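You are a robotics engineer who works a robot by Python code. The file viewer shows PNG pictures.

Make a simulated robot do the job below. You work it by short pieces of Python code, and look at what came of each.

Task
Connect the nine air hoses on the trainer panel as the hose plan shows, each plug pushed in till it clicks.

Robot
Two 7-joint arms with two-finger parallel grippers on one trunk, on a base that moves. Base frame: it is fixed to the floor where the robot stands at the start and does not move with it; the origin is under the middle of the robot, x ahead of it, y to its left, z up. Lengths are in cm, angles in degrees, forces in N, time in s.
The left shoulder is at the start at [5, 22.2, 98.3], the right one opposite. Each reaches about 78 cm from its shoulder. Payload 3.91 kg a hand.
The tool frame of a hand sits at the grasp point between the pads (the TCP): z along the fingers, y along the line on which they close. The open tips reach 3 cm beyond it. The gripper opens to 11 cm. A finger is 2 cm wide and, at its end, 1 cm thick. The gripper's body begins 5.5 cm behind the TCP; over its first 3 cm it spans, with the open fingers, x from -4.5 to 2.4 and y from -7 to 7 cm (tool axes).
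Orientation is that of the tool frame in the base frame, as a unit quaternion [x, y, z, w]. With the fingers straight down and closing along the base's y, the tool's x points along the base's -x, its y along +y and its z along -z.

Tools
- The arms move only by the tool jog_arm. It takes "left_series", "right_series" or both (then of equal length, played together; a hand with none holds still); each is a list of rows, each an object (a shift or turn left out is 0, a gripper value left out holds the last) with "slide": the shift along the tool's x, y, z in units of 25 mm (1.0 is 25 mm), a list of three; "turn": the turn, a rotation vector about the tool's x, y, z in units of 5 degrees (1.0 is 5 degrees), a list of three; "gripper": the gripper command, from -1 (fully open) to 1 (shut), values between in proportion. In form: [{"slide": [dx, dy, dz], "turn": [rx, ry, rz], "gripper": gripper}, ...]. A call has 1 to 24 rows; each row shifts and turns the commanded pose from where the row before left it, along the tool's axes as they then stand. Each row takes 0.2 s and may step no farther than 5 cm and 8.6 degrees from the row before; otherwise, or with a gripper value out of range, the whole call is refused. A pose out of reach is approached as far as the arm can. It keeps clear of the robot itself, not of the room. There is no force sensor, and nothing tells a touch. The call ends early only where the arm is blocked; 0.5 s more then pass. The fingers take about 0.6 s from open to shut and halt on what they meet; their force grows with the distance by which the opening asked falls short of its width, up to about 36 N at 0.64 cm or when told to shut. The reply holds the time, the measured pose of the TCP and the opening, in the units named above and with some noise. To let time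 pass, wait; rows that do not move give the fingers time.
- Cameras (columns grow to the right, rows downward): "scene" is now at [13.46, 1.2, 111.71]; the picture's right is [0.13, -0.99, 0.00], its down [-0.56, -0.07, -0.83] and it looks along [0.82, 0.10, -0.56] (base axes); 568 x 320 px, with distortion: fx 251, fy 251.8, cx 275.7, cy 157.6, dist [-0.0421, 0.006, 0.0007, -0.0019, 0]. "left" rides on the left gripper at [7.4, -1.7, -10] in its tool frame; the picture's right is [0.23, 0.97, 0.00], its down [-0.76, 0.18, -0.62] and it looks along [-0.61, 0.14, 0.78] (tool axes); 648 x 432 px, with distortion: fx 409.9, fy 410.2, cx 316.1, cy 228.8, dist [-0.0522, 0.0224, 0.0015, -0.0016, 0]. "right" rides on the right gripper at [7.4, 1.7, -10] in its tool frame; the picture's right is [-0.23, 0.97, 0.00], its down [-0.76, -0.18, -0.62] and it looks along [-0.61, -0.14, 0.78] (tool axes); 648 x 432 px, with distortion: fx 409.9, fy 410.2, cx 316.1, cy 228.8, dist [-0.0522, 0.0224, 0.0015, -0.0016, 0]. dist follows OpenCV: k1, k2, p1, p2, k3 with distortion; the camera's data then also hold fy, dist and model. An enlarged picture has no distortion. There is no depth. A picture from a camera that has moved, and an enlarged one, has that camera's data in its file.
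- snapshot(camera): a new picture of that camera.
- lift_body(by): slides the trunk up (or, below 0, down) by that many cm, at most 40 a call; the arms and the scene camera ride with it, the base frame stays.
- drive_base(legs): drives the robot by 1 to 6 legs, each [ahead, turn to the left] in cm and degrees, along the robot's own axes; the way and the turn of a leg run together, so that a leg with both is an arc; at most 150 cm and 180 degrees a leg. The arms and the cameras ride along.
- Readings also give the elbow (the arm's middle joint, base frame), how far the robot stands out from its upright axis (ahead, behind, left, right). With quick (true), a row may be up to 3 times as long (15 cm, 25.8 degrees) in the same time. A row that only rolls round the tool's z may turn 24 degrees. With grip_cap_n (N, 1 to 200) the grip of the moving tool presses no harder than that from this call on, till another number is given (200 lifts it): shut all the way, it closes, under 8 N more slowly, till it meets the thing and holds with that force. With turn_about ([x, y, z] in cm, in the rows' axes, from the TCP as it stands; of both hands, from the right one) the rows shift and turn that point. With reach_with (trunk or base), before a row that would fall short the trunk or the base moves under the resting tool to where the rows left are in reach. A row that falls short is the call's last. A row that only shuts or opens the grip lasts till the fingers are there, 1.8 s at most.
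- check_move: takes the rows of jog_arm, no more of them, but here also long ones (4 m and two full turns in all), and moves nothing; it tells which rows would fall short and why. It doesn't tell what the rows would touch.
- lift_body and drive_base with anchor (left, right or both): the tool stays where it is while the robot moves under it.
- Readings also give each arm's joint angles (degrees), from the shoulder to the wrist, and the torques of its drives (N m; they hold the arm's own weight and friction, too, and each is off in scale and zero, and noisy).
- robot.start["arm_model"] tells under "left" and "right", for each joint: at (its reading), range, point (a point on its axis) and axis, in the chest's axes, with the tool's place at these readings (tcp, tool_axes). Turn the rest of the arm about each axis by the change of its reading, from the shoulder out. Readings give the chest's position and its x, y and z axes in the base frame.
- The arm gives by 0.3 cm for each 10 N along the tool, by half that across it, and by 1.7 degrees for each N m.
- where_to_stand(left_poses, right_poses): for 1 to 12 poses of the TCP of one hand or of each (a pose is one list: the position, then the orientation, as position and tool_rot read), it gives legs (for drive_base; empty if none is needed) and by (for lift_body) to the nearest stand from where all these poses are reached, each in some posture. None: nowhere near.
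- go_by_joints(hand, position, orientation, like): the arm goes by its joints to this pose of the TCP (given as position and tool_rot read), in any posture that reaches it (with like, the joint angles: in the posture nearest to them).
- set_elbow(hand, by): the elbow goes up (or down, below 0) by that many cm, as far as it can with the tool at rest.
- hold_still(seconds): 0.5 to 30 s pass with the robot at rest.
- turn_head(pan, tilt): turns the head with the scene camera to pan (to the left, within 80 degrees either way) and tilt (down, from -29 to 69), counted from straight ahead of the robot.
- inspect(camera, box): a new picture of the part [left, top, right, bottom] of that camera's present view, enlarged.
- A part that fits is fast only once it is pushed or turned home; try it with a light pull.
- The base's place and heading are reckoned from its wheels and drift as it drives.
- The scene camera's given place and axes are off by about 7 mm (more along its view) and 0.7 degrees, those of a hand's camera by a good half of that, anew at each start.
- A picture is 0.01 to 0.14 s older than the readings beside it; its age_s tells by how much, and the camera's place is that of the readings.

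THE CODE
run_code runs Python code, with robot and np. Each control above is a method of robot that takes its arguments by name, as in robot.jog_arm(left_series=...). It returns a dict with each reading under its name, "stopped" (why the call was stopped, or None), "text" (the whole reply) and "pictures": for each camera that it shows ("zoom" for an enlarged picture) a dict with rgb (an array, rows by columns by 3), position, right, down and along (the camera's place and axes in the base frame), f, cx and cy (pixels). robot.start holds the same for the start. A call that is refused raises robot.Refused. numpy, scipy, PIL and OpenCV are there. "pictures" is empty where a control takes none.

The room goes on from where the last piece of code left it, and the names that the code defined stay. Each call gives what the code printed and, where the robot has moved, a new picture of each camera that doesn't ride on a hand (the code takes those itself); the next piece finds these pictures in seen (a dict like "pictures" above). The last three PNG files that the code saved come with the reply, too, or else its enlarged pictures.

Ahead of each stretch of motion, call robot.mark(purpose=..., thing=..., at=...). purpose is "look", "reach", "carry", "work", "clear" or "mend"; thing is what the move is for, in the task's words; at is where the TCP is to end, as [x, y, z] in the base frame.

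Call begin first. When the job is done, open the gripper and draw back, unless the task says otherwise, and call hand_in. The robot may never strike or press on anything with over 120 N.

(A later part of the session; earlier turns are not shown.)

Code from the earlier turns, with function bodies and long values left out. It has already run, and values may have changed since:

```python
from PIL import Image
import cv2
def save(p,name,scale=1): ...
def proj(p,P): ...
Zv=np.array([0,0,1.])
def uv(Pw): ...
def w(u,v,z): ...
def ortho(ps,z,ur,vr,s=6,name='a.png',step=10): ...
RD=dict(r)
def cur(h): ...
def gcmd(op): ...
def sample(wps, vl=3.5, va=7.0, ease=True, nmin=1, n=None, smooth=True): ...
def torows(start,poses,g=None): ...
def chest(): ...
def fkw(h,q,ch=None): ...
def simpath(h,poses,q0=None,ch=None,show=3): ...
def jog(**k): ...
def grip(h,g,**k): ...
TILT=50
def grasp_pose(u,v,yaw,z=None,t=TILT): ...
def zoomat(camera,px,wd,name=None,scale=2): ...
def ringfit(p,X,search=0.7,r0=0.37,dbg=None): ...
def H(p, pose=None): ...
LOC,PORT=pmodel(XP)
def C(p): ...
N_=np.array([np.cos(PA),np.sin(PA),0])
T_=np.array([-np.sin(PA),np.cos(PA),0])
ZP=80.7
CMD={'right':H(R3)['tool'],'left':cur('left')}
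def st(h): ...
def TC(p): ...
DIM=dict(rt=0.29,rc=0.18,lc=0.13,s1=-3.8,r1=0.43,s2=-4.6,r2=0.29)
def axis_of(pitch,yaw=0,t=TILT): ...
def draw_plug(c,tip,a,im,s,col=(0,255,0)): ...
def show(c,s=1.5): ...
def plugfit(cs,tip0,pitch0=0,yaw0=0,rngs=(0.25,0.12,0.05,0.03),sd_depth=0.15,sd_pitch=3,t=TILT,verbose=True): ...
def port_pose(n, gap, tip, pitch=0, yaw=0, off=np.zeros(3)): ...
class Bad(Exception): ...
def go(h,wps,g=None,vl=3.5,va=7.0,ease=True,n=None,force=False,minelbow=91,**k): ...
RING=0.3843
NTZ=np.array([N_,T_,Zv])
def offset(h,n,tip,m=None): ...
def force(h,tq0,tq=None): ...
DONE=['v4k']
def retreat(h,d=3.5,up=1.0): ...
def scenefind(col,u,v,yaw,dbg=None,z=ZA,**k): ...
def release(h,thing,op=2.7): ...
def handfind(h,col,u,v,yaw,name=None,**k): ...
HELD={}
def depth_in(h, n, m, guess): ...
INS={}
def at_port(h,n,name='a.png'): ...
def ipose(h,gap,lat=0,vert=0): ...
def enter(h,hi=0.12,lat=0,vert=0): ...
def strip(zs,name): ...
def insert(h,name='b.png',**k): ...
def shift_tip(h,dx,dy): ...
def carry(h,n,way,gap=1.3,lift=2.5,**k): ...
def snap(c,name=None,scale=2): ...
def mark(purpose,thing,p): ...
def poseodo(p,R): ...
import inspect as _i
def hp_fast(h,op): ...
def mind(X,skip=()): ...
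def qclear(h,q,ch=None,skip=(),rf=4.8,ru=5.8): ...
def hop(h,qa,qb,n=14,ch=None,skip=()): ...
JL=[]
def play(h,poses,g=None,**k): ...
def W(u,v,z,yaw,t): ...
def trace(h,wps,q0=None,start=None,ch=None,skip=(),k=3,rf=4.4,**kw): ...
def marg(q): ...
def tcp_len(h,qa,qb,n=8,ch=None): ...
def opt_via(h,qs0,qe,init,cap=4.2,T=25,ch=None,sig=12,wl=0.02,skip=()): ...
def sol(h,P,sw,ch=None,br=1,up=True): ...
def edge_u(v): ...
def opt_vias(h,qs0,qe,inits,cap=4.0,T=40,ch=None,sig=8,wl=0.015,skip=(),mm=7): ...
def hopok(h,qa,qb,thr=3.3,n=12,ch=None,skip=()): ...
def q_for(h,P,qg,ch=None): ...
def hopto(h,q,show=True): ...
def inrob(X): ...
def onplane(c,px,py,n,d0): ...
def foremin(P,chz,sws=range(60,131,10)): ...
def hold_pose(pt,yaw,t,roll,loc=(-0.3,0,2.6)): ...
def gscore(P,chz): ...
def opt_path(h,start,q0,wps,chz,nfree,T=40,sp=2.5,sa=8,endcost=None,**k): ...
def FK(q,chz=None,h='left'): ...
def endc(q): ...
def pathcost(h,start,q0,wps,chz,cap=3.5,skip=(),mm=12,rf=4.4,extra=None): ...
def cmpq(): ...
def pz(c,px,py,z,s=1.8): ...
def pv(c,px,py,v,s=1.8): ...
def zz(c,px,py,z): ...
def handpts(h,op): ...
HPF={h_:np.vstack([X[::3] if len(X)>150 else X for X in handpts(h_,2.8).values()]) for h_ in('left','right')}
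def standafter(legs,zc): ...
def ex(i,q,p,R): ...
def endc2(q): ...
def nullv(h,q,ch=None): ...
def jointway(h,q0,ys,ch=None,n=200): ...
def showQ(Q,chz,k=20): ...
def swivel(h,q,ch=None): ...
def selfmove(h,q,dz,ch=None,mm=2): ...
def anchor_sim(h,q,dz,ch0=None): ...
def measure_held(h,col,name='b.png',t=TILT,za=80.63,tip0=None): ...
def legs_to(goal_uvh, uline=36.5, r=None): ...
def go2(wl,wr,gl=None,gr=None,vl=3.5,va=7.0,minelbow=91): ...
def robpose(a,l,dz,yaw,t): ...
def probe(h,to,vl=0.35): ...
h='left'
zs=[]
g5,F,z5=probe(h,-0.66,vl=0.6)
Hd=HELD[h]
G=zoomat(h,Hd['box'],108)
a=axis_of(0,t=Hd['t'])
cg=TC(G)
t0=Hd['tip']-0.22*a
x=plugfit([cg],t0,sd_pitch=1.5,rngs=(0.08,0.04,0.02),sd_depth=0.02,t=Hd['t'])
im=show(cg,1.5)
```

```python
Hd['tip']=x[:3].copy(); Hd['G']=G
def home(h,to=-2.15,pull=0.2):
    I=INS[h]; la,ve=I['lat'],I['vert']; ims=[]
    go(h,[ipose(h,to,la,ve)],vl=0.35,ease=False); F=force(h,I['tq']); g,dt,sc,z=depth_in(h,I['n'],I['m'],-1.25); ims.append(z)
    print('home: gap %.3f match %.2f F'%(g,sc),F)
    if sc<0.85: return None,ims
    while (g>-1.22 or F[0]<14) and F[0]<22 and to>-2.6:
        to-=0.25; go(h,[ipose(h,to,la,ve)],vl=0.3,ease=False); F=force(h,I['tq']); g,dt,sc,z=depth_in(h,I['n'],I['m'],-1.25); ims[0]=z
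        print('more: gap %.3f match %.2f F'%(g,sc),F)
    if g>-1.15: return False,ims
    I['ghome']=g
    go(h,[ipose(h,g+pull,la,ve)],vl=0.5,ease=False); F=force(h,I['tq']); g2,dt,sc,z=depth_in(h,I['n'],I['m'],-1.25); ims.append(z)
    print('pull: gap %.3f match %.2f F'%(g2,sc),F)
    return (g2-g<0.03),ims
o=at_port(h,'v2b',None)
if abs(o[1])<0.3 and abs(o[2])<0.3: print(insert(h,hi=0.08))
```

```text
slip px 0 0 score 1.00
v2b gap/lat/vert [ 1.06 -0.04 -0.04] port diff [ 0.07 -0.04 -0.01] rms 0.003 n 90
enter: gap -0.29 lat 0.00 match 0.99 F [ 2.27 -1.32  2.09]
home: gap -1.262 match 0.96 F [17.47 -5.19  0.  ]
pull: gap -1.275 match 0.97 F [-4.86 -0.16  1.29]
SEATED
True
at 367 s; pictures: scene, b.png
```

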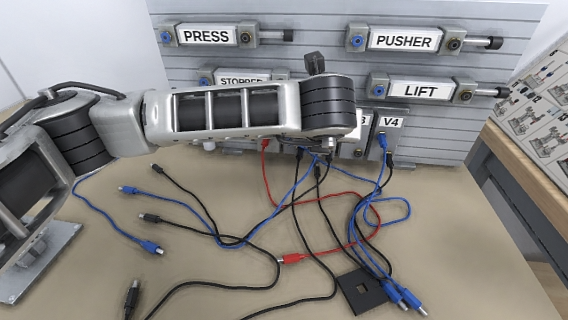

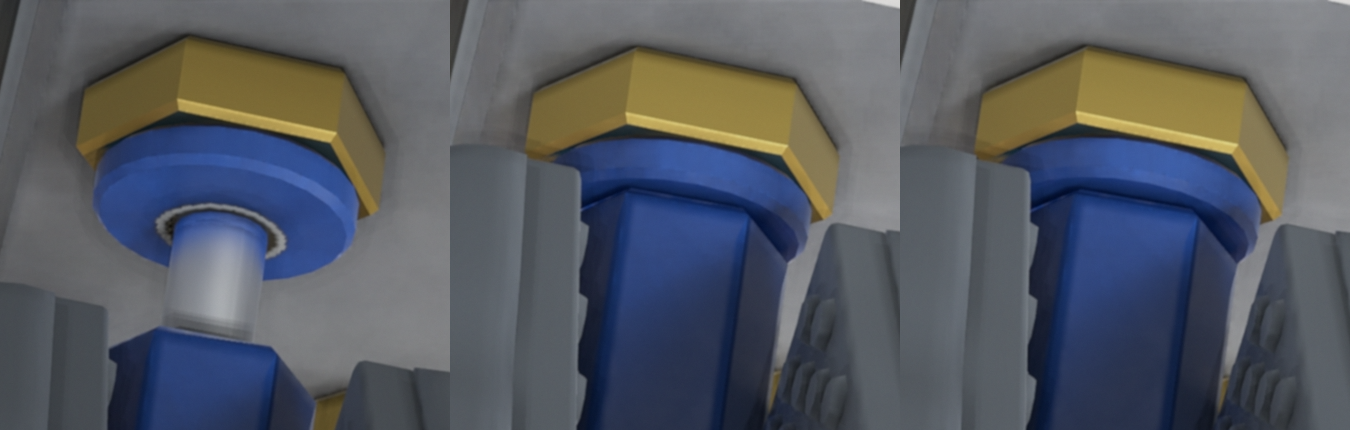

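```python
def scenemap(ur=(55,104),vr=(-52,36),s=13,name='a.png',z=80.4):
    c=C(snap('scene')); ps=[c]
    for y0 in (100,200):
        for x0 in (0,140,280,388):
            try: ps.append(C(robot_inspect('scene',[x0,y0,x0+180,y0+120])))
            except NameError: raise
    return ortho(ps,z,ur,vr,s,name)
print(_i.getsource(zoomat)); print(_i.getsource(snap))
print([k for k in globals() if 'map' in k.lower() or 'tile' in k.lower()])
```

```text
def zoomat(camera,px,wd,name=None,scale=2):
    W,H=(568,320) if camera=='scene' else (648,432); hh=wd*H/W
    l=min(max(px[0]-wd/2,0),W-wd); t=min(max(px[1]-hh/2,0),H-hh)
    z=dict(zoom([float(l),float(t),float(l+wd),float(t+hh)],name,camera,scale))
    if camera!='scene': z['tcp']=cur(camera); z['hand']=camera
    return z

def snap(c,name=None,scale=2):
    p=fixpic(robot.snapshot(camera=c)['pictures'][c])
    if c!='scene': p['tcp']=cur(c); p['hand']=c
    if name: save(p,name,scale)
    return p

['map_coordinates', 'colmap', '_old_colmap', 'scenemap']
at 367 s; pictures: none, as the robot has not moved
```

```python
def scenemap(ur=(55,104),vr=(-52,36),s=13,name='a.png',z=80.4):
    c=C(snap('scene')); ps=[c]
    P=np.array([proj(c,w(u_,v_,z)) for u_ in np.linspace(*ur,8) for v_ in np.linspace(*vr,8)])
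    x0,x1=max(0,P[:,0].min()),min(568,P[:,0].max()); y0,y1=max(0,P[:,1].min()),min(320,P[:,1].max())
    nx=int(np.ceil((x1-x0)/150)); ny=int(np.ceil((y1-y0)/85))
    for yy in y0+(np.arange(ny)+.5)*(y1-y0)/ny:
        for xx in x0+(np.arange(nx)+.5)*(x1-x0)/nx: ps.append(C(zoomat('scene',(xx,yy),180)))
    ortho(ps,z,ur,vr,s,name)
scenemap()
print(scenefind('k',83.5,11.3,86)); print(scenefind('b',77.8,8.3,-107)); print(scenefind('k',70,7,12))
```

```text
(array([83.04, 11.08, 78.  ]), 0.745597243309021)
(array([  77.54,    8.32, -108.  ]), 0.8171626925468445)
(array([68.86,  6.58, 11.  ]), 0.708285927772522)
at 367 s; pictures: a.png
```

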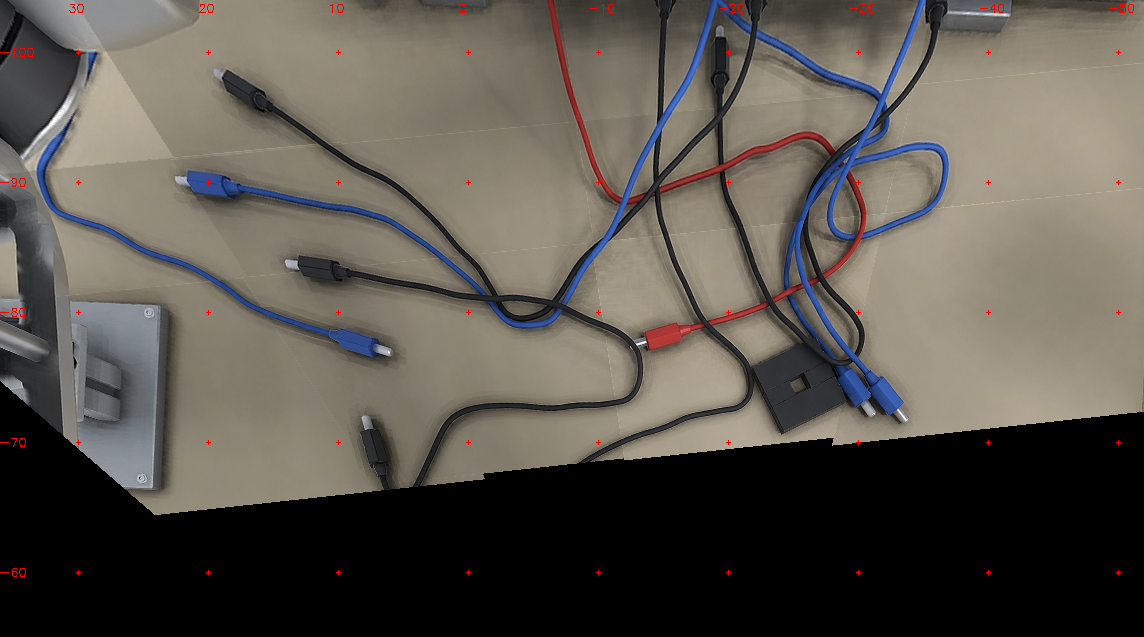

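```python
st('left'); st('right'); print(uv(CMD['right'][0]))
rl=retreat('left')
wl=[rl,W(88,-12,99,-25,50),W(81,8,101,-70,50),W(78,25,100,-100,50)]
qL,_=trace('left',wl)
gk=grasp_pose(83.04,11.08,78,ZP)
wr=[W(77,-22,99,68,50),W(81.5,3,92,76,50),(gk[0]+3*Zv,gk[1]),gk]
qR,_=trace('right',wr)
tipR=np.array([1.14,0,4.98])
pp=port_pose('v3k',1.3,tipR)
wc=[(gk[0]+2.5*Zv,gk[1]),W(82,2,91,62,50),W(82,-14,93,25,50),W(86,-25.5,91,2,50),(pp[0]-3*N_+0.3*Zv,pp[1]),pp]
q2,_=trace('right',wc,q0=qR,start=gk)
gb=grasp_pose(77.54,8.32,-108,ZP)
trace('left',[(gb[0]+3*Zv,gb[1]),gb],q0=qL,start=wl[-1]);
```

```text
left cmd [ 96.93 -18.99  92.56] dev [-0.03  0.12 -0.13] [ 0.07  0.1  -0.  ] op 1.33 q [  86.   15.  -85.   99. -143.   87.   82.] tq [13.8, -1.22, 5.06, 1.95, -0.23, -0.11, -0.04] t 367.4
right cmd [ 72.53 -47.57 101.94] dev [ 0.14 -0.11 -0.11] [0.03 0.03 0.07] op 2.91 q [ 96. 110. -73. 130. -46.  68. -39.] tq [1.84, -0.49, 3.75, -2.43, 0.83, -0.77, 0.06] t 367.4
[ 72.53 -47.57 101.94]
2 [ 91. -17.  98.] [  90.   24.  -80.  115. -135.   89.   77.] e 0.0 m 26 E [ 77.  15. 105.] 5.3 ('hand', 'stopper')
5 [ 86.  -9. 100.] [  88.   51.  -71.  132. -118.   71.   52.] e 0.0 m 11 E [ 69.  27. 105.] 10.5 ('hand', 'stopper')
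8 [ 83.   1. 101.] [ 84.  78. -65. 130. -78.  55.  -1.] e 0.0 m 13 E [ 57.  34. 105.] 14.3 ('hand', 'stopper')
11 [ 80.  11. 101.] [ 80.  90. -63. 114. -45.  72. -51.] e 0.0 m 30 E [ 51.  35. 105.] 16.2 ('hand', 'press')
14 [ 78.  21. 100.] [ 79.  89. -64.  90. -39. 100. -79.] e 0.0 m 14 E [ 51.  35. 105.] 12.7 ('hand', 'baseplate')
16 [ 78.  25. 100.] [ 80.  86. -64.  79. -41. 112. -88.] e 0.0 m 3 E [ 53.  34. 105.] 11.7 ('hand', 'rod2')
worst (np.float64(1.0), ('hand', 'valves'), 0) maxerr 0.01 n 17
2 [ 74. -39. 101.] [ 94.  96. -71. 138. -56.  58. -22.] e 0.0 m 5 E [ 46. -69. 105.] 15.1 ('upper', 'bench')
5 [ 76. -29. 100.] [ 93.  73. -73. 141. -77.  52.   4.] e 0.0 m 3 E [ 58. -67. 106.] 11.8 ('upper', 'blocks')
8 [ 78. -19.  98.] [ 93.  48. -79. 134. -97.  51.  22.] e 0.0 m 9 E [ 69. -61. 106.] 13.9 ('upper', 'blocks')
11 [79. -8. 96.] [  91.   26.  -84.  121. -108.   50.   29.] e 0.0 m 23 E [ 75. -51. 106.] 13.6 ('hand', 'table')
14 [81.  1. 93.] [  88.    7.  -88.  102. -111.   46.   26.] e 0.0 m 30 E [ 77. -42. 104.] 10.3 ('hand', 'table')
17 [83.  9. 86.] [  81.   -8.  -93.   81. -111.   38.   17.] e 0.0 m 15 E [ 77. -34. 100.] 3.8 ('hand', 'table')
19 [83.  9. 83.] [  77.   -8.  -95.   78. -113.   35.   16.] e 0.0 m 14 E [ 76. -34.  98.] 0.1 ('hand', 'table')
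worst (np.float64(0.1), ('hand', 'table'), 19) maxerr 0.00 n 20
2 [82.  5. 90.] [  85.   -1.  -90.   96. -125.   48.   40.] e 0.0 m 22 E [ 77. -38. 102.] 7.3 ('hand', 'table')
5 [82. -4. 92.] [  86.   11.  -88.  116. -137.   68.   66.] e 0.0 m 27 E [ 77. -43. 103.] 9.6 ('hand', 'table')
8 [ 82. -14.  93.] [  87.   19.  -87.  129. -140.   87.   83.] e 0.0 m 14 E [ 76. -48. 103.] 10.4 ('hand', 'table')
11 [ 85. -24.  92.] [  85.   34.  -88.  134. -143.   94.   90.] e 0.0 m 9 E [ 73. -55. 103.] 8.9 ('hand', 'table')
14 [ 92. -27.  88.] [  82.   34.  -91.  119. -149.   87.   89.] e 0.0 m 15 E [ 73. -55. 101.] 4.1 ('hand', 'valves')
15 [ 94. -27.  88.] [  82.   34.  -91.  116. -148.   85.   88.] e 0.0 m 15 E [ 73. -55. 101.] 2.8 ('hand', 'valves')
worst (np.float64(2.1), ('hand', 'table'), 0) maxerr 0.02 n 16
2 [78. 15. 95.] [ 74.  85. -69.  99. -40.  93. -85.] e 0.0 m 22 E [ 53.  34. 104.] 9.5 ('hand', 'baseplate')
5 [78. 10. 87.] [ 66.  80. -75. 103. -45.  81. -91.] e 0.0 m 34 E [ 56.  34. 102.] 3.8 ('hand', 'baseplate')
7 [78. 10. 83.] [ 63.  78. -77. 101. -47.  77. -96.] e 0.0 m 37 E [ 56.  34. 102.] 0.1 ('hand', 'table')
worst (np.float64(0.1), ('hand', 'table'), 7) maxerr 0.00 n 8
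at 367 s; pictures: none, as the robot has not moved
```

```python
from scipy.spatial import cKDTree
def armpts(h,q,ch=None):
    p,R,pts,_=fkw(h,q,ch); f=np.linspace(0,1,12)[:,None]
    A=HPF[h]@R.T+p; B=pts[3]+f*(pts[5]-pts[3])
    return np.vstack([A,B]),np.concatenate([np.zeros(len(A)),np.full(len(B),4.8)])
def armdist(ql,qr,ch=None):
    A,ra=armpts('left',ql,ch); B,rb=armpts('right',qr,ch)
    return (np.linalg.norm(A[:,None]-B[None],axis=2)-ra[:,None]-rb[None]).min()
def pair(wl,wr,vl=3.5,va=7.0):
    nl=len(sample([CMD['left']]+list(wl),vl,va)); nr=len(sample([CMD['right']]+list(wr),vl,va)); n=max(nl,nr); Q={}
    for h_,wp,k in (('left',wl,nl),('right',wr,nr)):
        k=min(n,int(k*1.5)); ps=sample([CMD[h_]]+list(wp),vl,va,n=k if k not in(nl,nr) or k!=(nl if h_=='left' else nr) else None); ps=ps+[ps[-1]]*(n-len(ps))
        Q[h_]=[a[0] for a in simpath(h_,ps,show=0)]
    d=[armdist(a,b) for a,b in zip(Q['left'],Q['right'])]; print('arm dist',np.round(d).astype(int)); return min(d)
wl=[rl,W(88,-12,99,-25,50),W(82,6,101,-65,50),W(79,22,101,-88,50)]
qL,_=trace('left',wl,k=4)
wr=[W(80,-24,98,66,50),W(82,2,91,75,50),(gk[0]+3*Zv,gk[1]),gk]
qR,_=trace('right',wr,k=4)
pair(wl,wr); print(len(HPF['left']))
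```

```text
3 [ 89. -14.  98.] [  89.   33.  -77.  123. -131.   84.   71.] e 0.0 m 20 E [ 75.  19. 105.] 7.2 ('hand', 'stopper')
7 [ 84.  -2. 101.] [ 86.  71. -66. 132. -93.  57.  19.] e 0.0 m 11 E [ 60.  32. 105.] 12.9 ('hand', 'stopper')
11 [ 81.  11. 101.] [ 80.  91. -63. 113. -46.  71. -49.] e 0.0 m 30 E [ 50.  35. 105.] 16.1 ('hand', 'press')
15 [ 79.  22. 101.] [ 80.  90. -64.  89. -39.  98. -76.] e 0.0 m 16 E [ 51.  35. 105.] 13.1 ('hand', 'baseplate')
worst (np.float64(1.0), ('hand', 'valves'), 0) maxerr 0.01 n 16
3 [ 77. -36. 100.] [ 92.  87. -73. 136. -64.  54. -15.] e 0.0 m 7 E [ 50. -69. 106.] 14.4 ('upper', 'blocks')
7 [ 80. -23.  98.] [ 91.  57. -79. 132. -91.  49.  12.] e 0.0 m 11 E [ 65. -64. 106.] 12.0 ('upper', 'blocks')
11 [ 82. -10.  95.] [  89.   28.  -85.  119. -108.   48.   26.] e 0.0 m 25 E [ 75. -52. 105.] 12.2 ('hand', 'table')
15 [82.  3. 90.] [  85.    3.  -89.   96. -113.   44.   24.] e 0.0 m 26 E [ 77. -40. 102.] 7.8 ('hand', 'table')
19 [83.  9. 83.] [  77.   -8.  -95.   78. -114.   35.   15.] e 0.0 m 14 E [ 76. -34.  98.] 0.1 ('hand', 'table')
worst (np.float64(0.1), ('hand', 'table'), 19) maxerr 0.00 n 20
arm dist [21 17 15 14 13 12 12 11 10  9  8  8  8  8  9  8  7  7 10 11]
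526
at 367 s; pictures: none, as the robot has not moved
```

```python
release('left','blue plug in V2')
zV2=zoomat('left',HELD['left']['box'],108)
wl[0]=retreat('left')
mark('reach','black plug for V3',gk[0])
go2(wl,wr,gl=gcmd(2.9),gr=gcmd(2.9)); st('left'); st('right')
print(handfind('right','k',83.04,11.08,78,'a.png'))
snap('right','b.png',1.5)
```

```text
precheck right n 20 err 0.00 margins [ 75.  15.  52.   8.  51.  49. 137.] elbow z 98 right hand would fall short: row 10, 11, 12, 13, 14, 15, 16, 17, 18, 19, 20 (row 10: the arm would meet the other arm; short by 1.9 cm and 1.0 degrees; another posture of the arm reaches the last pose; with reach_with the robot looks for a place from which the rows are in reach)
Traceback (most recent call last):
  File "code226", line 5, in <module>
    go2(wl,wr,gl=gcmd(2.9),gr=gcmd(2.9)); st('left'); st('right')
    ~~~^^^^^^^^^^^^^^^^^^^^^^^^^^^^^^^^^
  File "code200", line 6, in go2
    if not precheck(h_,ps,minelbow): raise Bad('path not ok '+h_)
                                     ^^^^^^^^^^^^^^^^^^^^^^^^^^^^
Bad: path not ok right
at 368 s; pictures: scene, 1088_zoom.png
```

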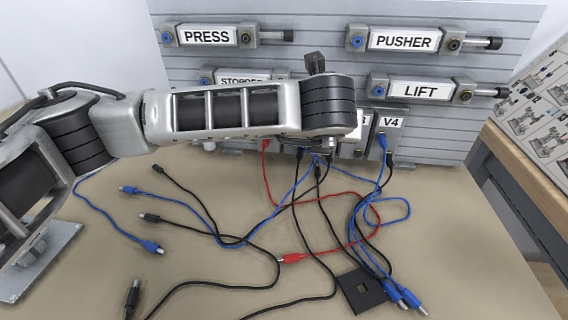

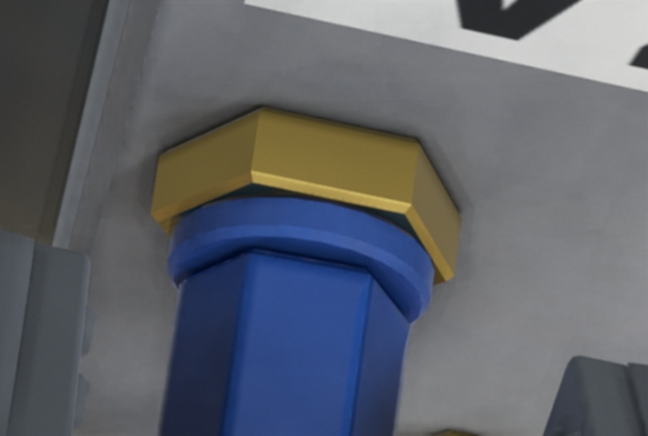

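```python
def go2(wl,wr,gl=None,gr=None,vl=3.5,va=7.0,minelbow=91,dry=False):
    nl=len(sample([CMD['left']]+list(wl),vl,va)); nr=len(sample([CMD['right']]+list(wr),vl,va)); n=max(nl,nr)
    P={}; Q={}
    for h_,wp,k in (('left',wl,nl),('right',wr,nr)):
        k=min(n,int(k*1.5)); ps=sample([CMD[h_]]+list(wp),vl,va,n=k if k not in(nl,nr) or k!=(nl if h_=='left' else nr) else None); P[h_]=ps+[ps[-1]]*(n-len(ps))
        o=simpath(h_,P[h_],show=0); Q[h_]=[a[0] for a in o]
        if max(a[1] for a in o)>0.1 or min(a[2][3][2] for a in o)<minelbow: raise Bad('path not ok '+h_)
    d=min(armdist(a,b) for a,b in zip(Q['left'],Q['right']))
    idx=np.unique(np.round(np.linspace(0,n-1,min(n,24))).astype(int))
    t=robot.check_move(**{h_+'_series':torows(CMD[h_],[P[h_][i] for i in idx]) for h_ in P})['text']
    if 'fall short' in t or d<4 or dry:
        print('arm dist %.1f'%d,t)
        if dry: return
        raise Bad('pair not ok')
    rows={h_:torows(CMD[h_],P[h_],g(n) if callable(g) else g) for h_,g in(('left',gl),('right',gr))}
    qa={h_:np.array(RD[h_+'_joint angles']) for h_ in P}; ch_=chest()
    nch=int(np.ceil(n/24)); sz=int(np.ceil(n/nch))
    for i in range(0,n,sz):
        r=jog(left_series=rows['left'][i:i+sz],right_series=rows['right'][i:i+sz])
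        if r['stopped']:
            for h_ in P: CMD[h_]=cur(h_)
            print(r['text']); raise Bad('stopped')
    for h_ in ('right','left'):
        CMD[h_]=P[h_][-1]; JL.append(dict(h=h_,q0=qa[h_],poses=P[h_],q1=np.array(RD[h_+'_joint angles']),ch=ch_))
    return r
go2(wl,wr,gl=gcmd(2.9),gr=gcmd(2.9)); st('left'); st('right')
print(handfind('right','k',83.04,11.08,78,'a.png'))
snap('right','b.png',1.5)
```

```text
left cmd [ 79.  22. 101.] dev [-0.31  0.12 -0.06] [-0.34 -0.13 -0.24] op 2.93 q [ 74.  90. -58.  90. -39.  99. -76.] tq [5.49, 4.34, 4.64, 0.4, 0.53, -0.33, -0.08] t 372.5
right cmd [82.64  9.18 82.74] dev [-0.1  -0.03  0.13] [-0.13  0.3   0.02] op 2.91 q [  76.   -8.  -93.   79. -115.   37.   15.] tq [15.54, -1.01, 4.91, 1.04, 0.11, -1.06, -0.03] t 372.5
(array([83.22, 10.9 , 80.  ]), 0.7010523676872253)
at 372 s; pictures: scene, a.png, b.png
```

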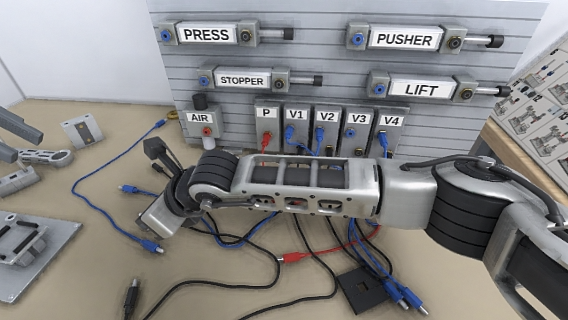

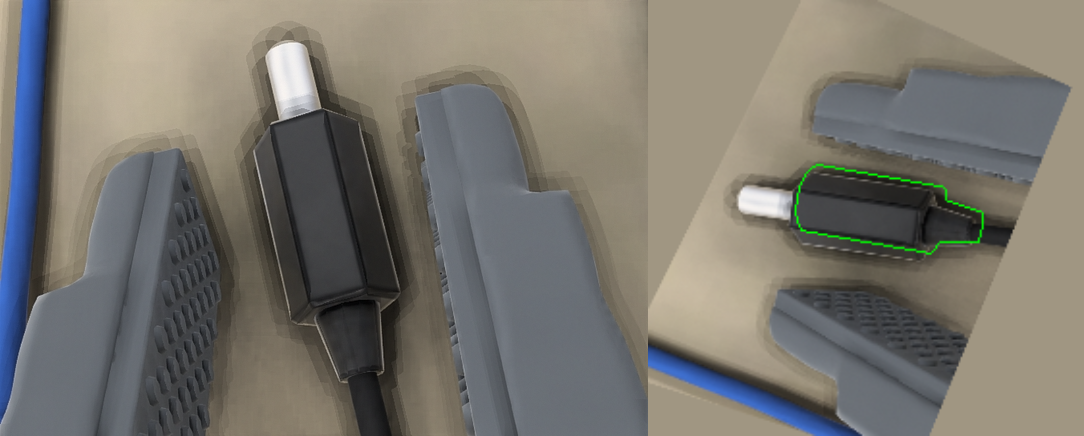

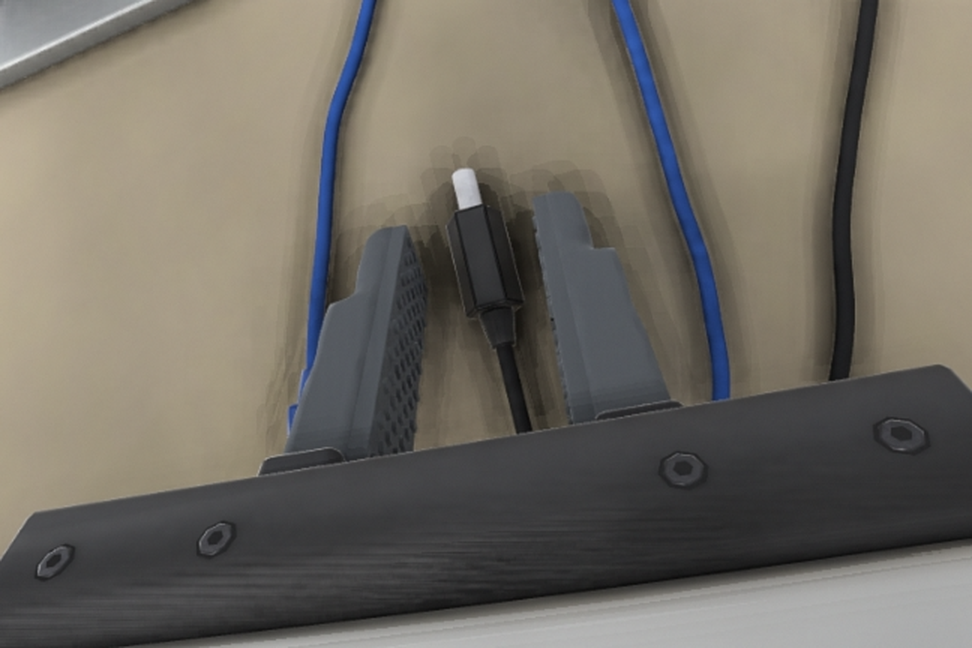

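```python
h='right'
def take(h,col,name,t=TILT):
    grip(h,1); print('opening',RD[h+'_opening'])
    if not 1.1<RD[h+'_opening']<1.6: return False
    ok=measure_held(h,col,t=t); HELD[h]['name']=name; return ok
print(take(h,'k','black plug for V3')); print(HELD[h]['tip'],HELD[h]['shift'])
```

```text
opening 1.35
plug tip [ 1.14 -0.06  4.75] pitch -0.0 yaw -1.5 depth shift -0.01 med res 0.06 outl 0 / 27
prior [1.03 0.02 4.72] z 82.92 82.74
True
[ 1.1  -0.07  4.84] -0.009282626118386064
at 373 s; pictures: scene, b.png
```

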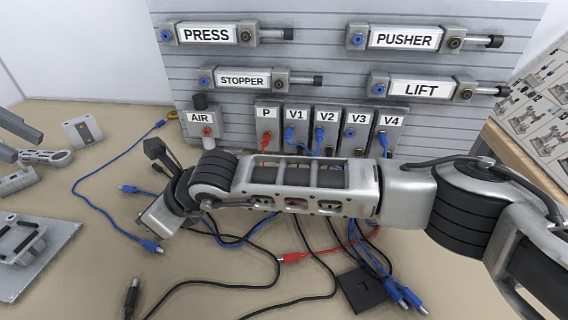

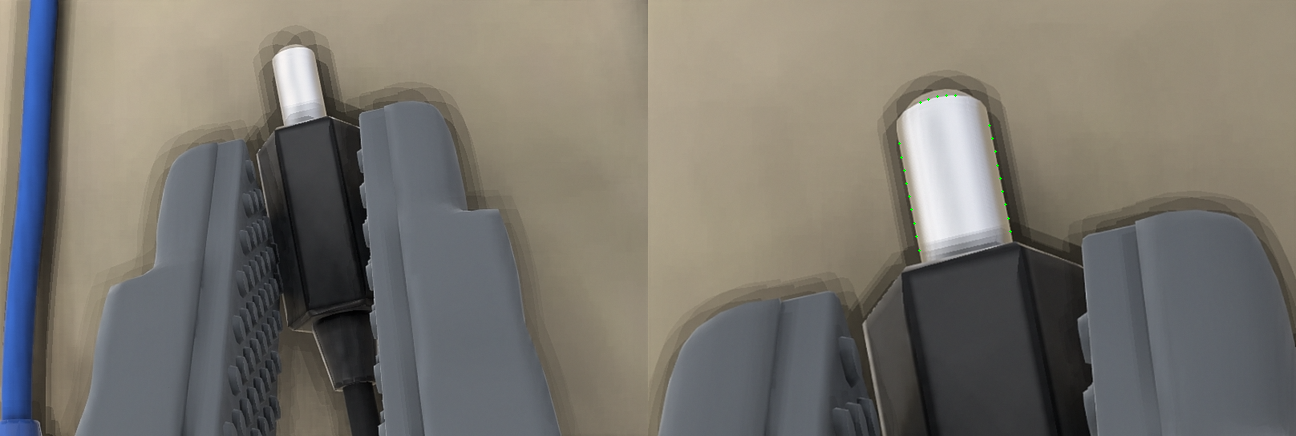

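```python
pp=port_pose('v3k',1.3,HELD[h]['tip'])
print(carry(h,'v3k',[W(82,2,91,62,50),W(82,-14,93,25,50),W(86,-25.5,91,2,50),(pp[0]-3*N_+0.3*Zv,pp[1])]))
```

```text
right cmd [ 93.72 -27.15  87.74] dev [0.01 0.02 0.13] [ 0.12  0.1  -0.11] op 1.35 q [  80.   34.  -88.  116. -149.   86.   86.] tq [15.11, 0.98, 4.38, 0.66, -0.94, -0.14, 0.03] t 377.1
slip px -1 2 score 0.82
v3k gap/lat/vert [ 1.61 -0.15 -0.06] port diff [ 0.26 -0.03  0.  ] rms 0.004 n 90
True
at 377 s; pictures: scene, c.png, a.png
```

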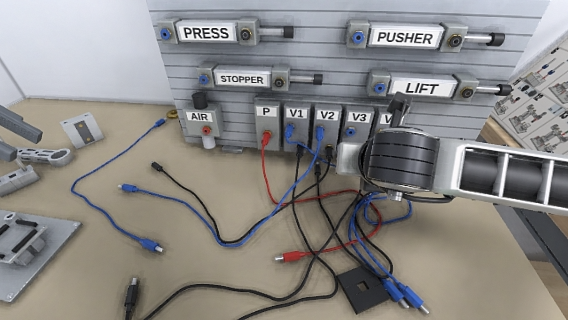

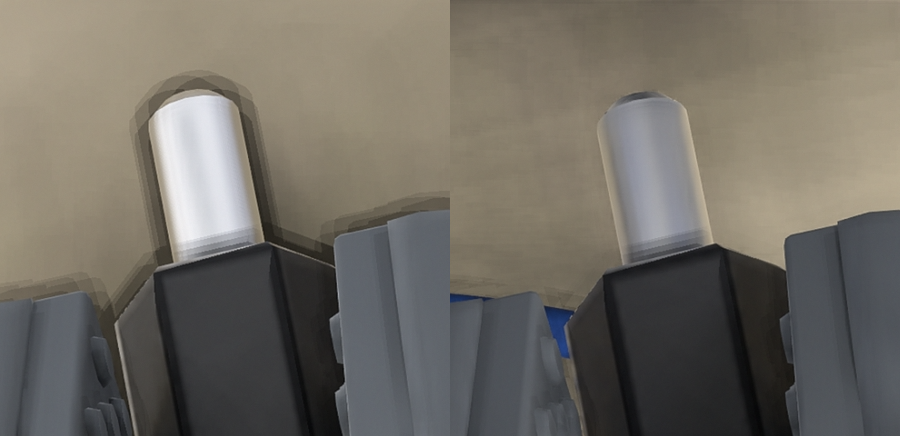

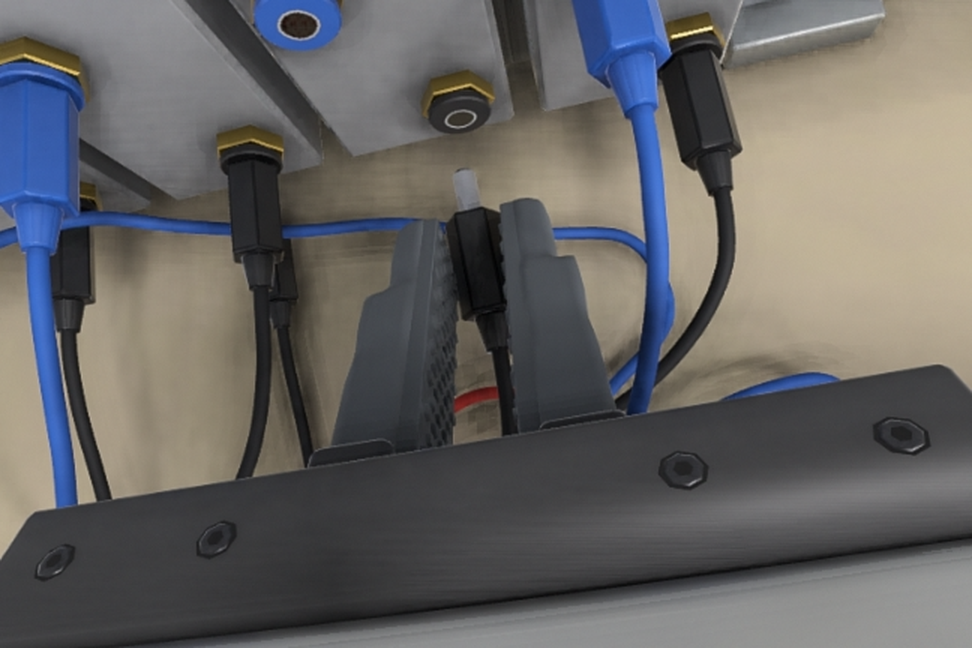

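```python
print(insert(h))
```

```text
enter: gap -0.53 lat -0.05 match 0.95 F [ 5.84  1.02 -1.86]
home: gap -1.238 match 0.94 F [29.62  3.78 -4.36]
pull: gap -1.250 match 0.94 F [-3.2  -2.89  0.27]
SEATED
True
at 381 s; pictures: scene, b.png
```

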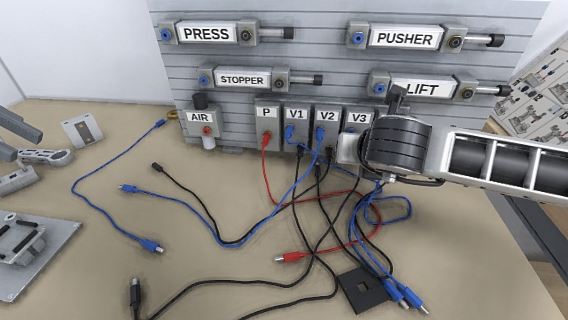

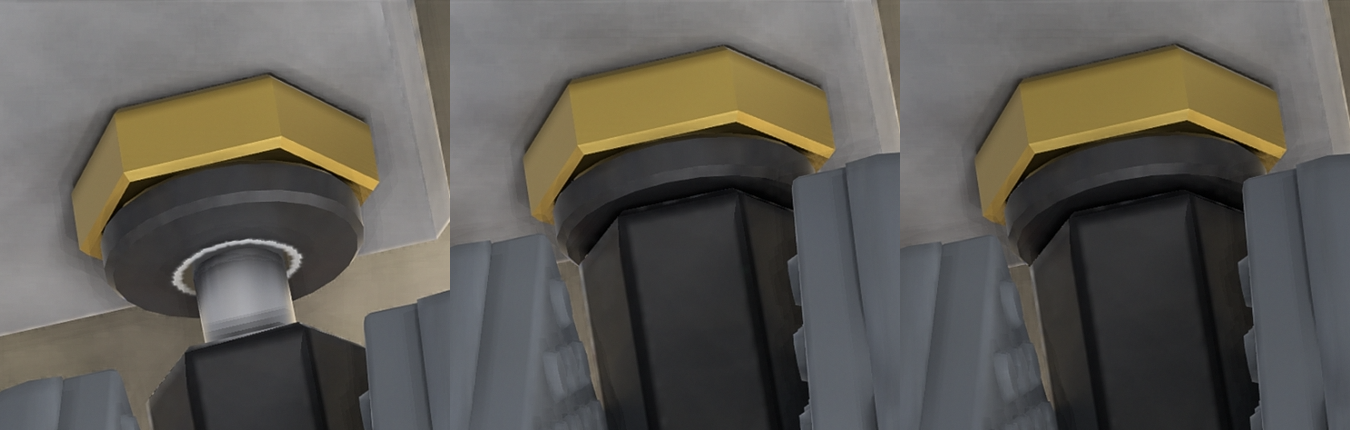

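```python
zs=[]
for to in (-0.88,-0.68):
    g,F,z=probe(h,to,vl=0.5); zs.append(z)
    if g>-1.18: break
strip(zs,'b.png')
```

```text
cmd -0.88 gap -1.238 defl -0.36 lat -0.12 match 0.95 F [-7.55 -3.43  0.82]
cmd -0.68 gap -1.250 defl -0.57 lat -0.14 match 0.95 F [-12.58  -4.35   1.13]
at 382 s; pictures: scene, b.png
```

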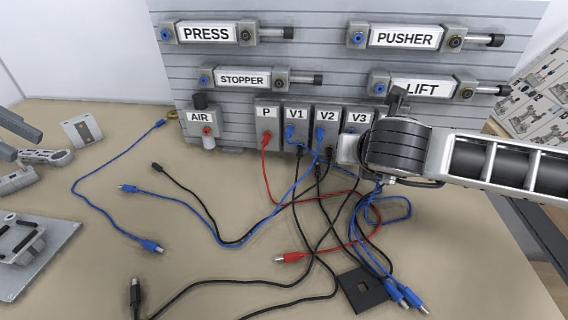

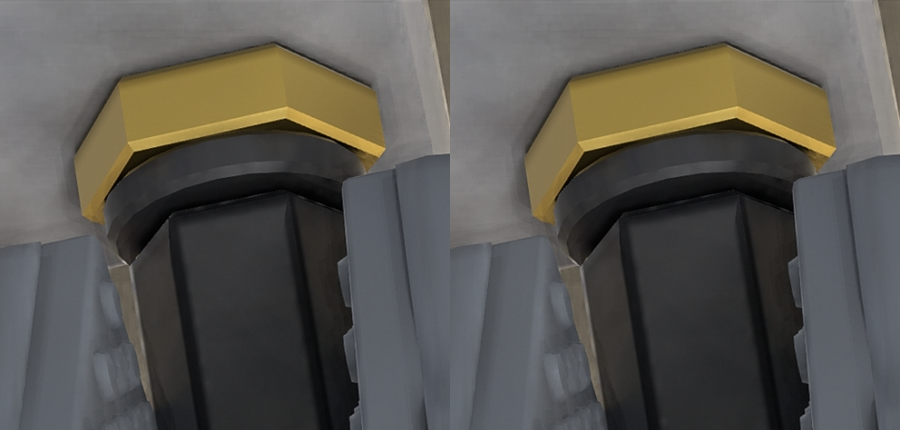

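```python
g,F,z=probe(h,-0.46,vl=0.5); zs.append(z)
strip(zs,'b.png'); st(h)
```

```text
cmd -0.46 gap -1.113 defl -0.65 lat -0.12 match 0.95 F [-14.35  -5.17   1.39]
right cmd [ 95.78 -27.4   87.68] dev [0.5  0.17 0.01] [0.51 0.64 0.05] op 1.35 q [  80.   33.  -88.  111. -149.   82.   83.] tq [13.06, 1.29, 3.49, 2.77, 0.86, 1.26, 0.06] t 382.5
at 383 s; pictures: scene, b.png
```

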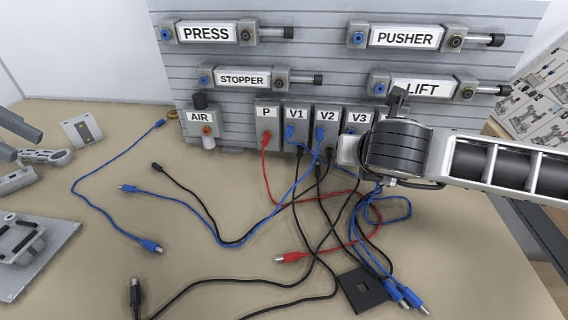

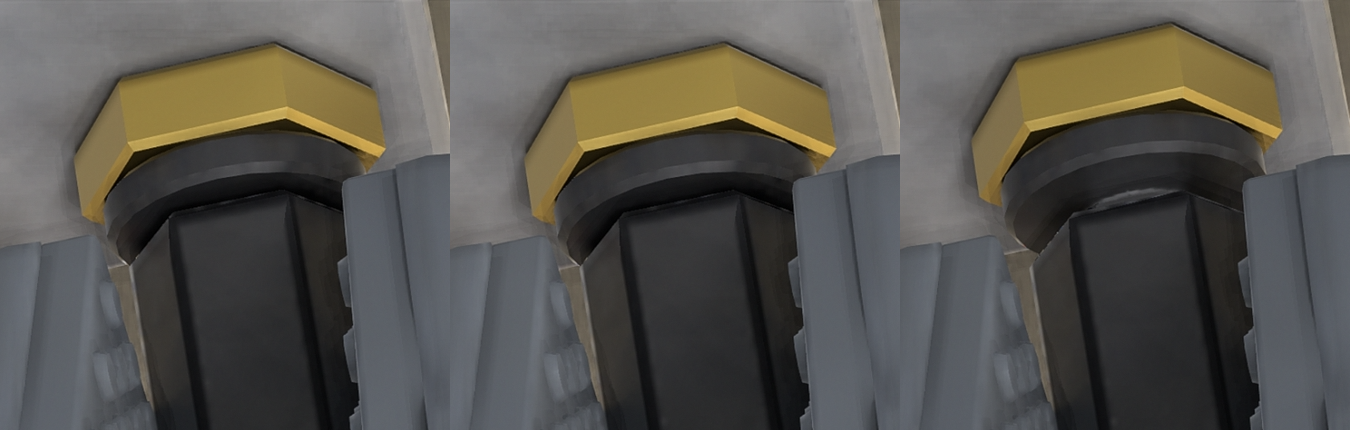

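```python
DONE.remove('v3k')
mark('mend','black plug clear of V3 black port',ipose(h,0.8)[0])
go(h,[ipose(h,0.8)],vl=0.8,ease=False); st(h)
o=at_port(h,'v3k','a.png')
def insert(h,name='b.png',to=None,**k):
    g,F,z=enter(h,**k)
    if g>-0.2: save(z,name,1.5); print('NOT ENTERED'); return False
    ok,ims=home(h,to or (-2.15 if h=='left' else -2.0)); strip([z]+ims,name); print('SEATED' if ok else 'NOT SEATED')
    if ok: DONE.append(INS[h]['n'])
    return ok
```

```text
right cmd [ 94.52 -27.34  87.68] dev [ 0.13 -0.01  0.02] [ 0.22  0.1  -0.06] op 1.35 q [  80.   34.  -88.  114. -149.   84.   84.] tq [15.1, 0.78, 4.45, 0.74, -0.99, -0.09, 0.06] t 383.4
slip px 6 4 score 0.87
v3k gap/lat/vert [ 0.57  0.01 -0.04] port diff [ 0.19 -0.06 -0.09] rms 0.004 n 90
at 383 s; pictures: scene, a.png
```

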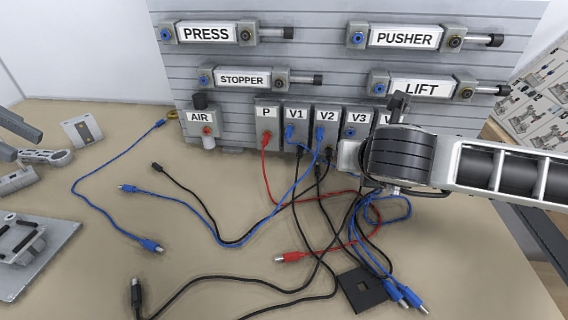

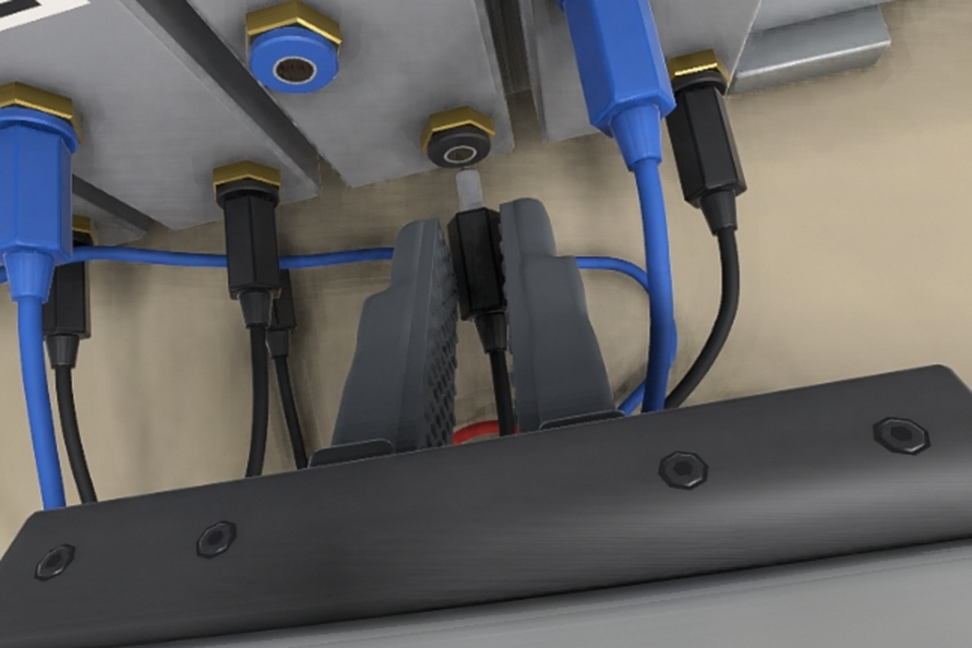

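```python
shift_tip(h,7*1.7,2)
I=INS[h]; I['o'],_=offset(h,'v3k',HELD[h]['tip'],I['m'])
print(insert(h,hi=0.1))
```

```text
v3k gap/lat/vert [ 0.6   0.08 -0.03] port diff [ 0.19 -0.06 -0.09] rms 0.004 n 90
enter: gap -0.35 lat -0.01 match 0.99 F [ 5.64  1.   -2.4 ]
home: gap -1.238 match 0.97 F [19.63  3.7  -3.68]
pull: gap -1.238 match 0.98 F [-9.33 -2.19  0.3 ]
SEATED
True
at 387 s; pictures: scene, b.png
```

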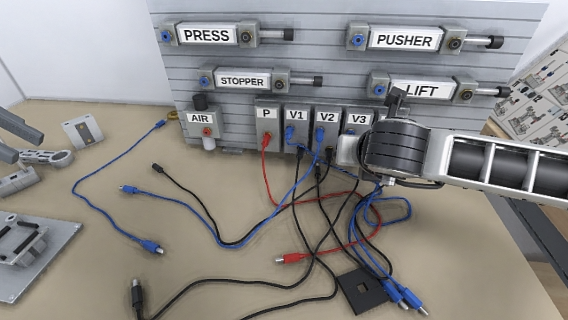

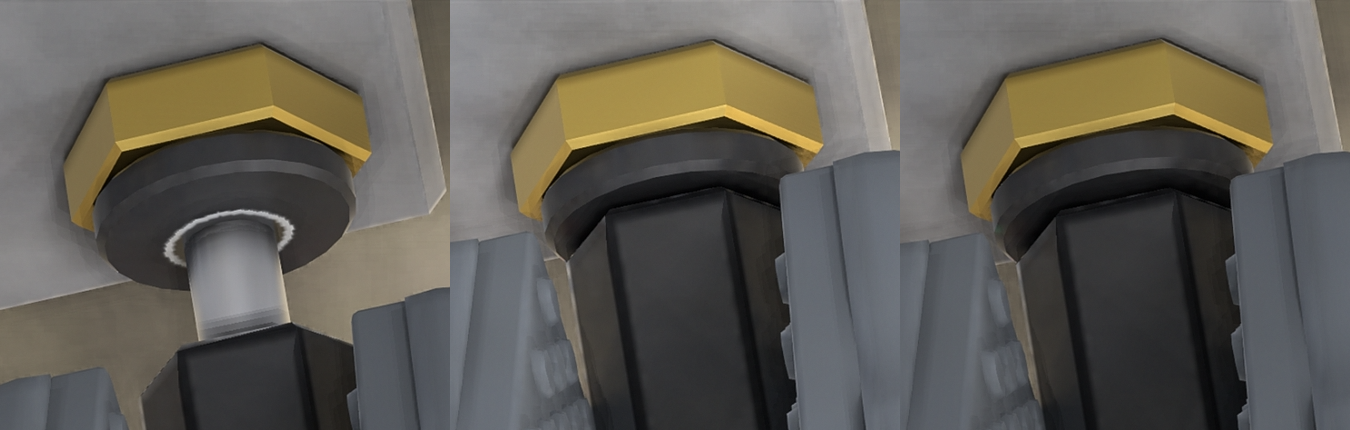

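```python
release('right','black plug in V3')
SE={}
def seatpics(h,names,wd=72):
    c=H(snap(h)); out=[]
    for n in names:
        px=proj(c,PORT[n]-0.1*N_)
        if not(25<px[0]<623 and 15<px[1]<415): print(n,'out of view',px); continue
        z=H(zoomat(h,px,wd)); SE.setdefault(n,[]).append(z); out.append((n,z))
    return out
def tile(ims,name,nc=3):
    ims=list(ims); 
    while len(ims)%nc: ims.append(np.zeros_like(ims[0]))
    Image.fromarray(np.vstack([np.hstack(ims[i:i+nc]) for i in range(0,len(ims),nc)]).astype(np.uint8)).save(name)
o=seatpics('right',['v3k','v2k','v4k','v4b','v2b','v3b','v1k'])
tile([255*(z['rgb'][:,90:560]/255.)**0.6 for n,z in o],'a.png'); print([n for n,z in o])
```

```text
v2b out of view [ 17.5  142.64]
['v3k', 'v2k', 'v4k', 'v4b', 'v3b', 'v1k']
at 388 s; pictures: scene, a.png
```

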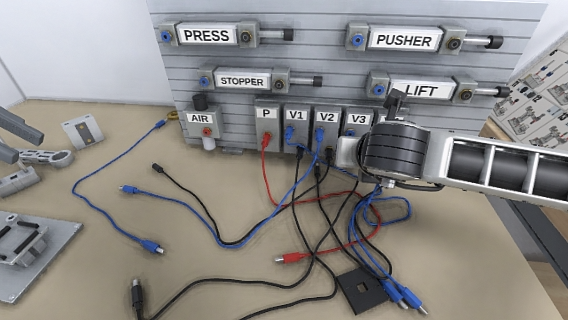

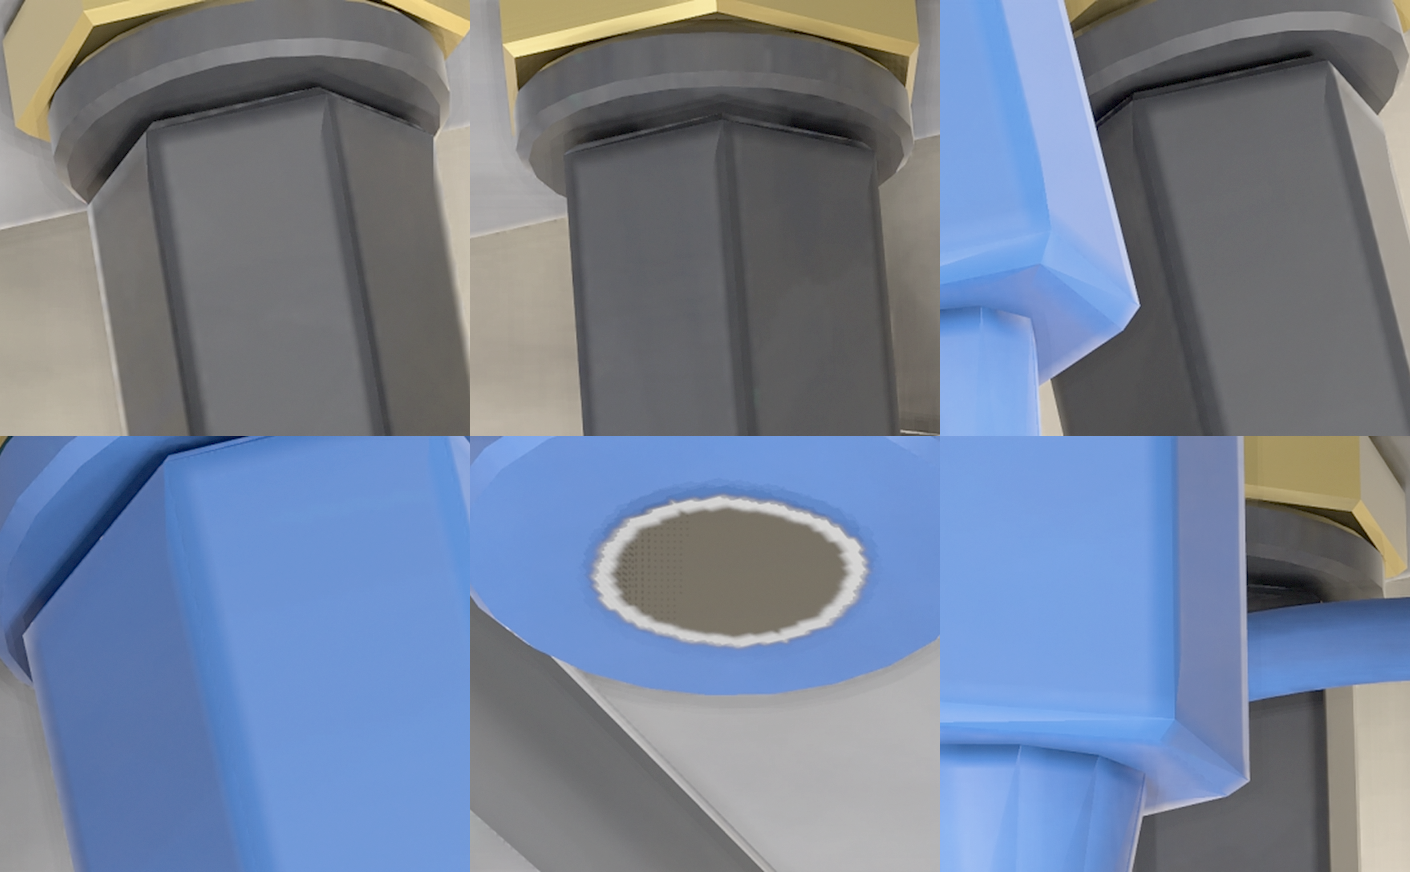

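```python
import glob,os
fs=sorted(glob.glob('*_zoom.png'),key=lambda s:int(s.split('_')[0])); print(os.getcwd(),len(fs),fs[-45:]); print(DIM)
fs2=sorted(glob.glob('*.png'),key=os.path.getmtime); print(fs2[-30:])
```

```text
/workdir/runs/start0 0 []
{'rt': 0.2985, 'rc': 0.2, 'lc': 0.068, 's1': -3.8, 'r1': 0.47, 's2': -4.6, 'r2': 0.33}
['s.png', 'c.png', 'b.png', 'a.png']
at 388 s; pictures: none, as the robot has not moved
```

```python
c=H(snap('right'))
zb=H(zoomat('right',proj(c,PORT['v3b']),125)); f=ringfit(zb,PORT['v3b']); X0=zb['position']+(f['X']-zb['position'])*RING/f['r']
print(f['r'],f['rms'],NTZ@(X0-PORT['v3b']))
def circ(X,r,n,th): return X+n*N_+r*(np.cos(th)[:,None]*Zv+np.sin(th)[:,None]*T_)
def overlay(z,curves,s=2,gam=0.6):
    im=cv2.resize((255*(z['rgb']/255.)**gam).astype(np.uint8),None,fx=s,fy=s,interpolation=cv2.INTER_CUBIC)
    for P_,col in curves:
        for X in P_:
            q=(proj(z,X)+.5)*s-.5; cv2.circle(im,(int(round(q[0])),int(round(q[1]))),1,col,-1)
    return im
th=np.linspace(-np.pi,np.pi,72)
Image.fromarray(overlay(zb,[(circ(X0,0.80,0,th),(255,0,0)),(circ(X0,0.87,0.06,th),(0,255,0)),(circ(X0,0.87,0.25,th[18:54]),(255,255,0))])).save('a.png')
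```

```text
0.377217600743227 0.004360979437344065 [ 0.12 -0.14  0.06]
at 388 s; pictures: a.png
```

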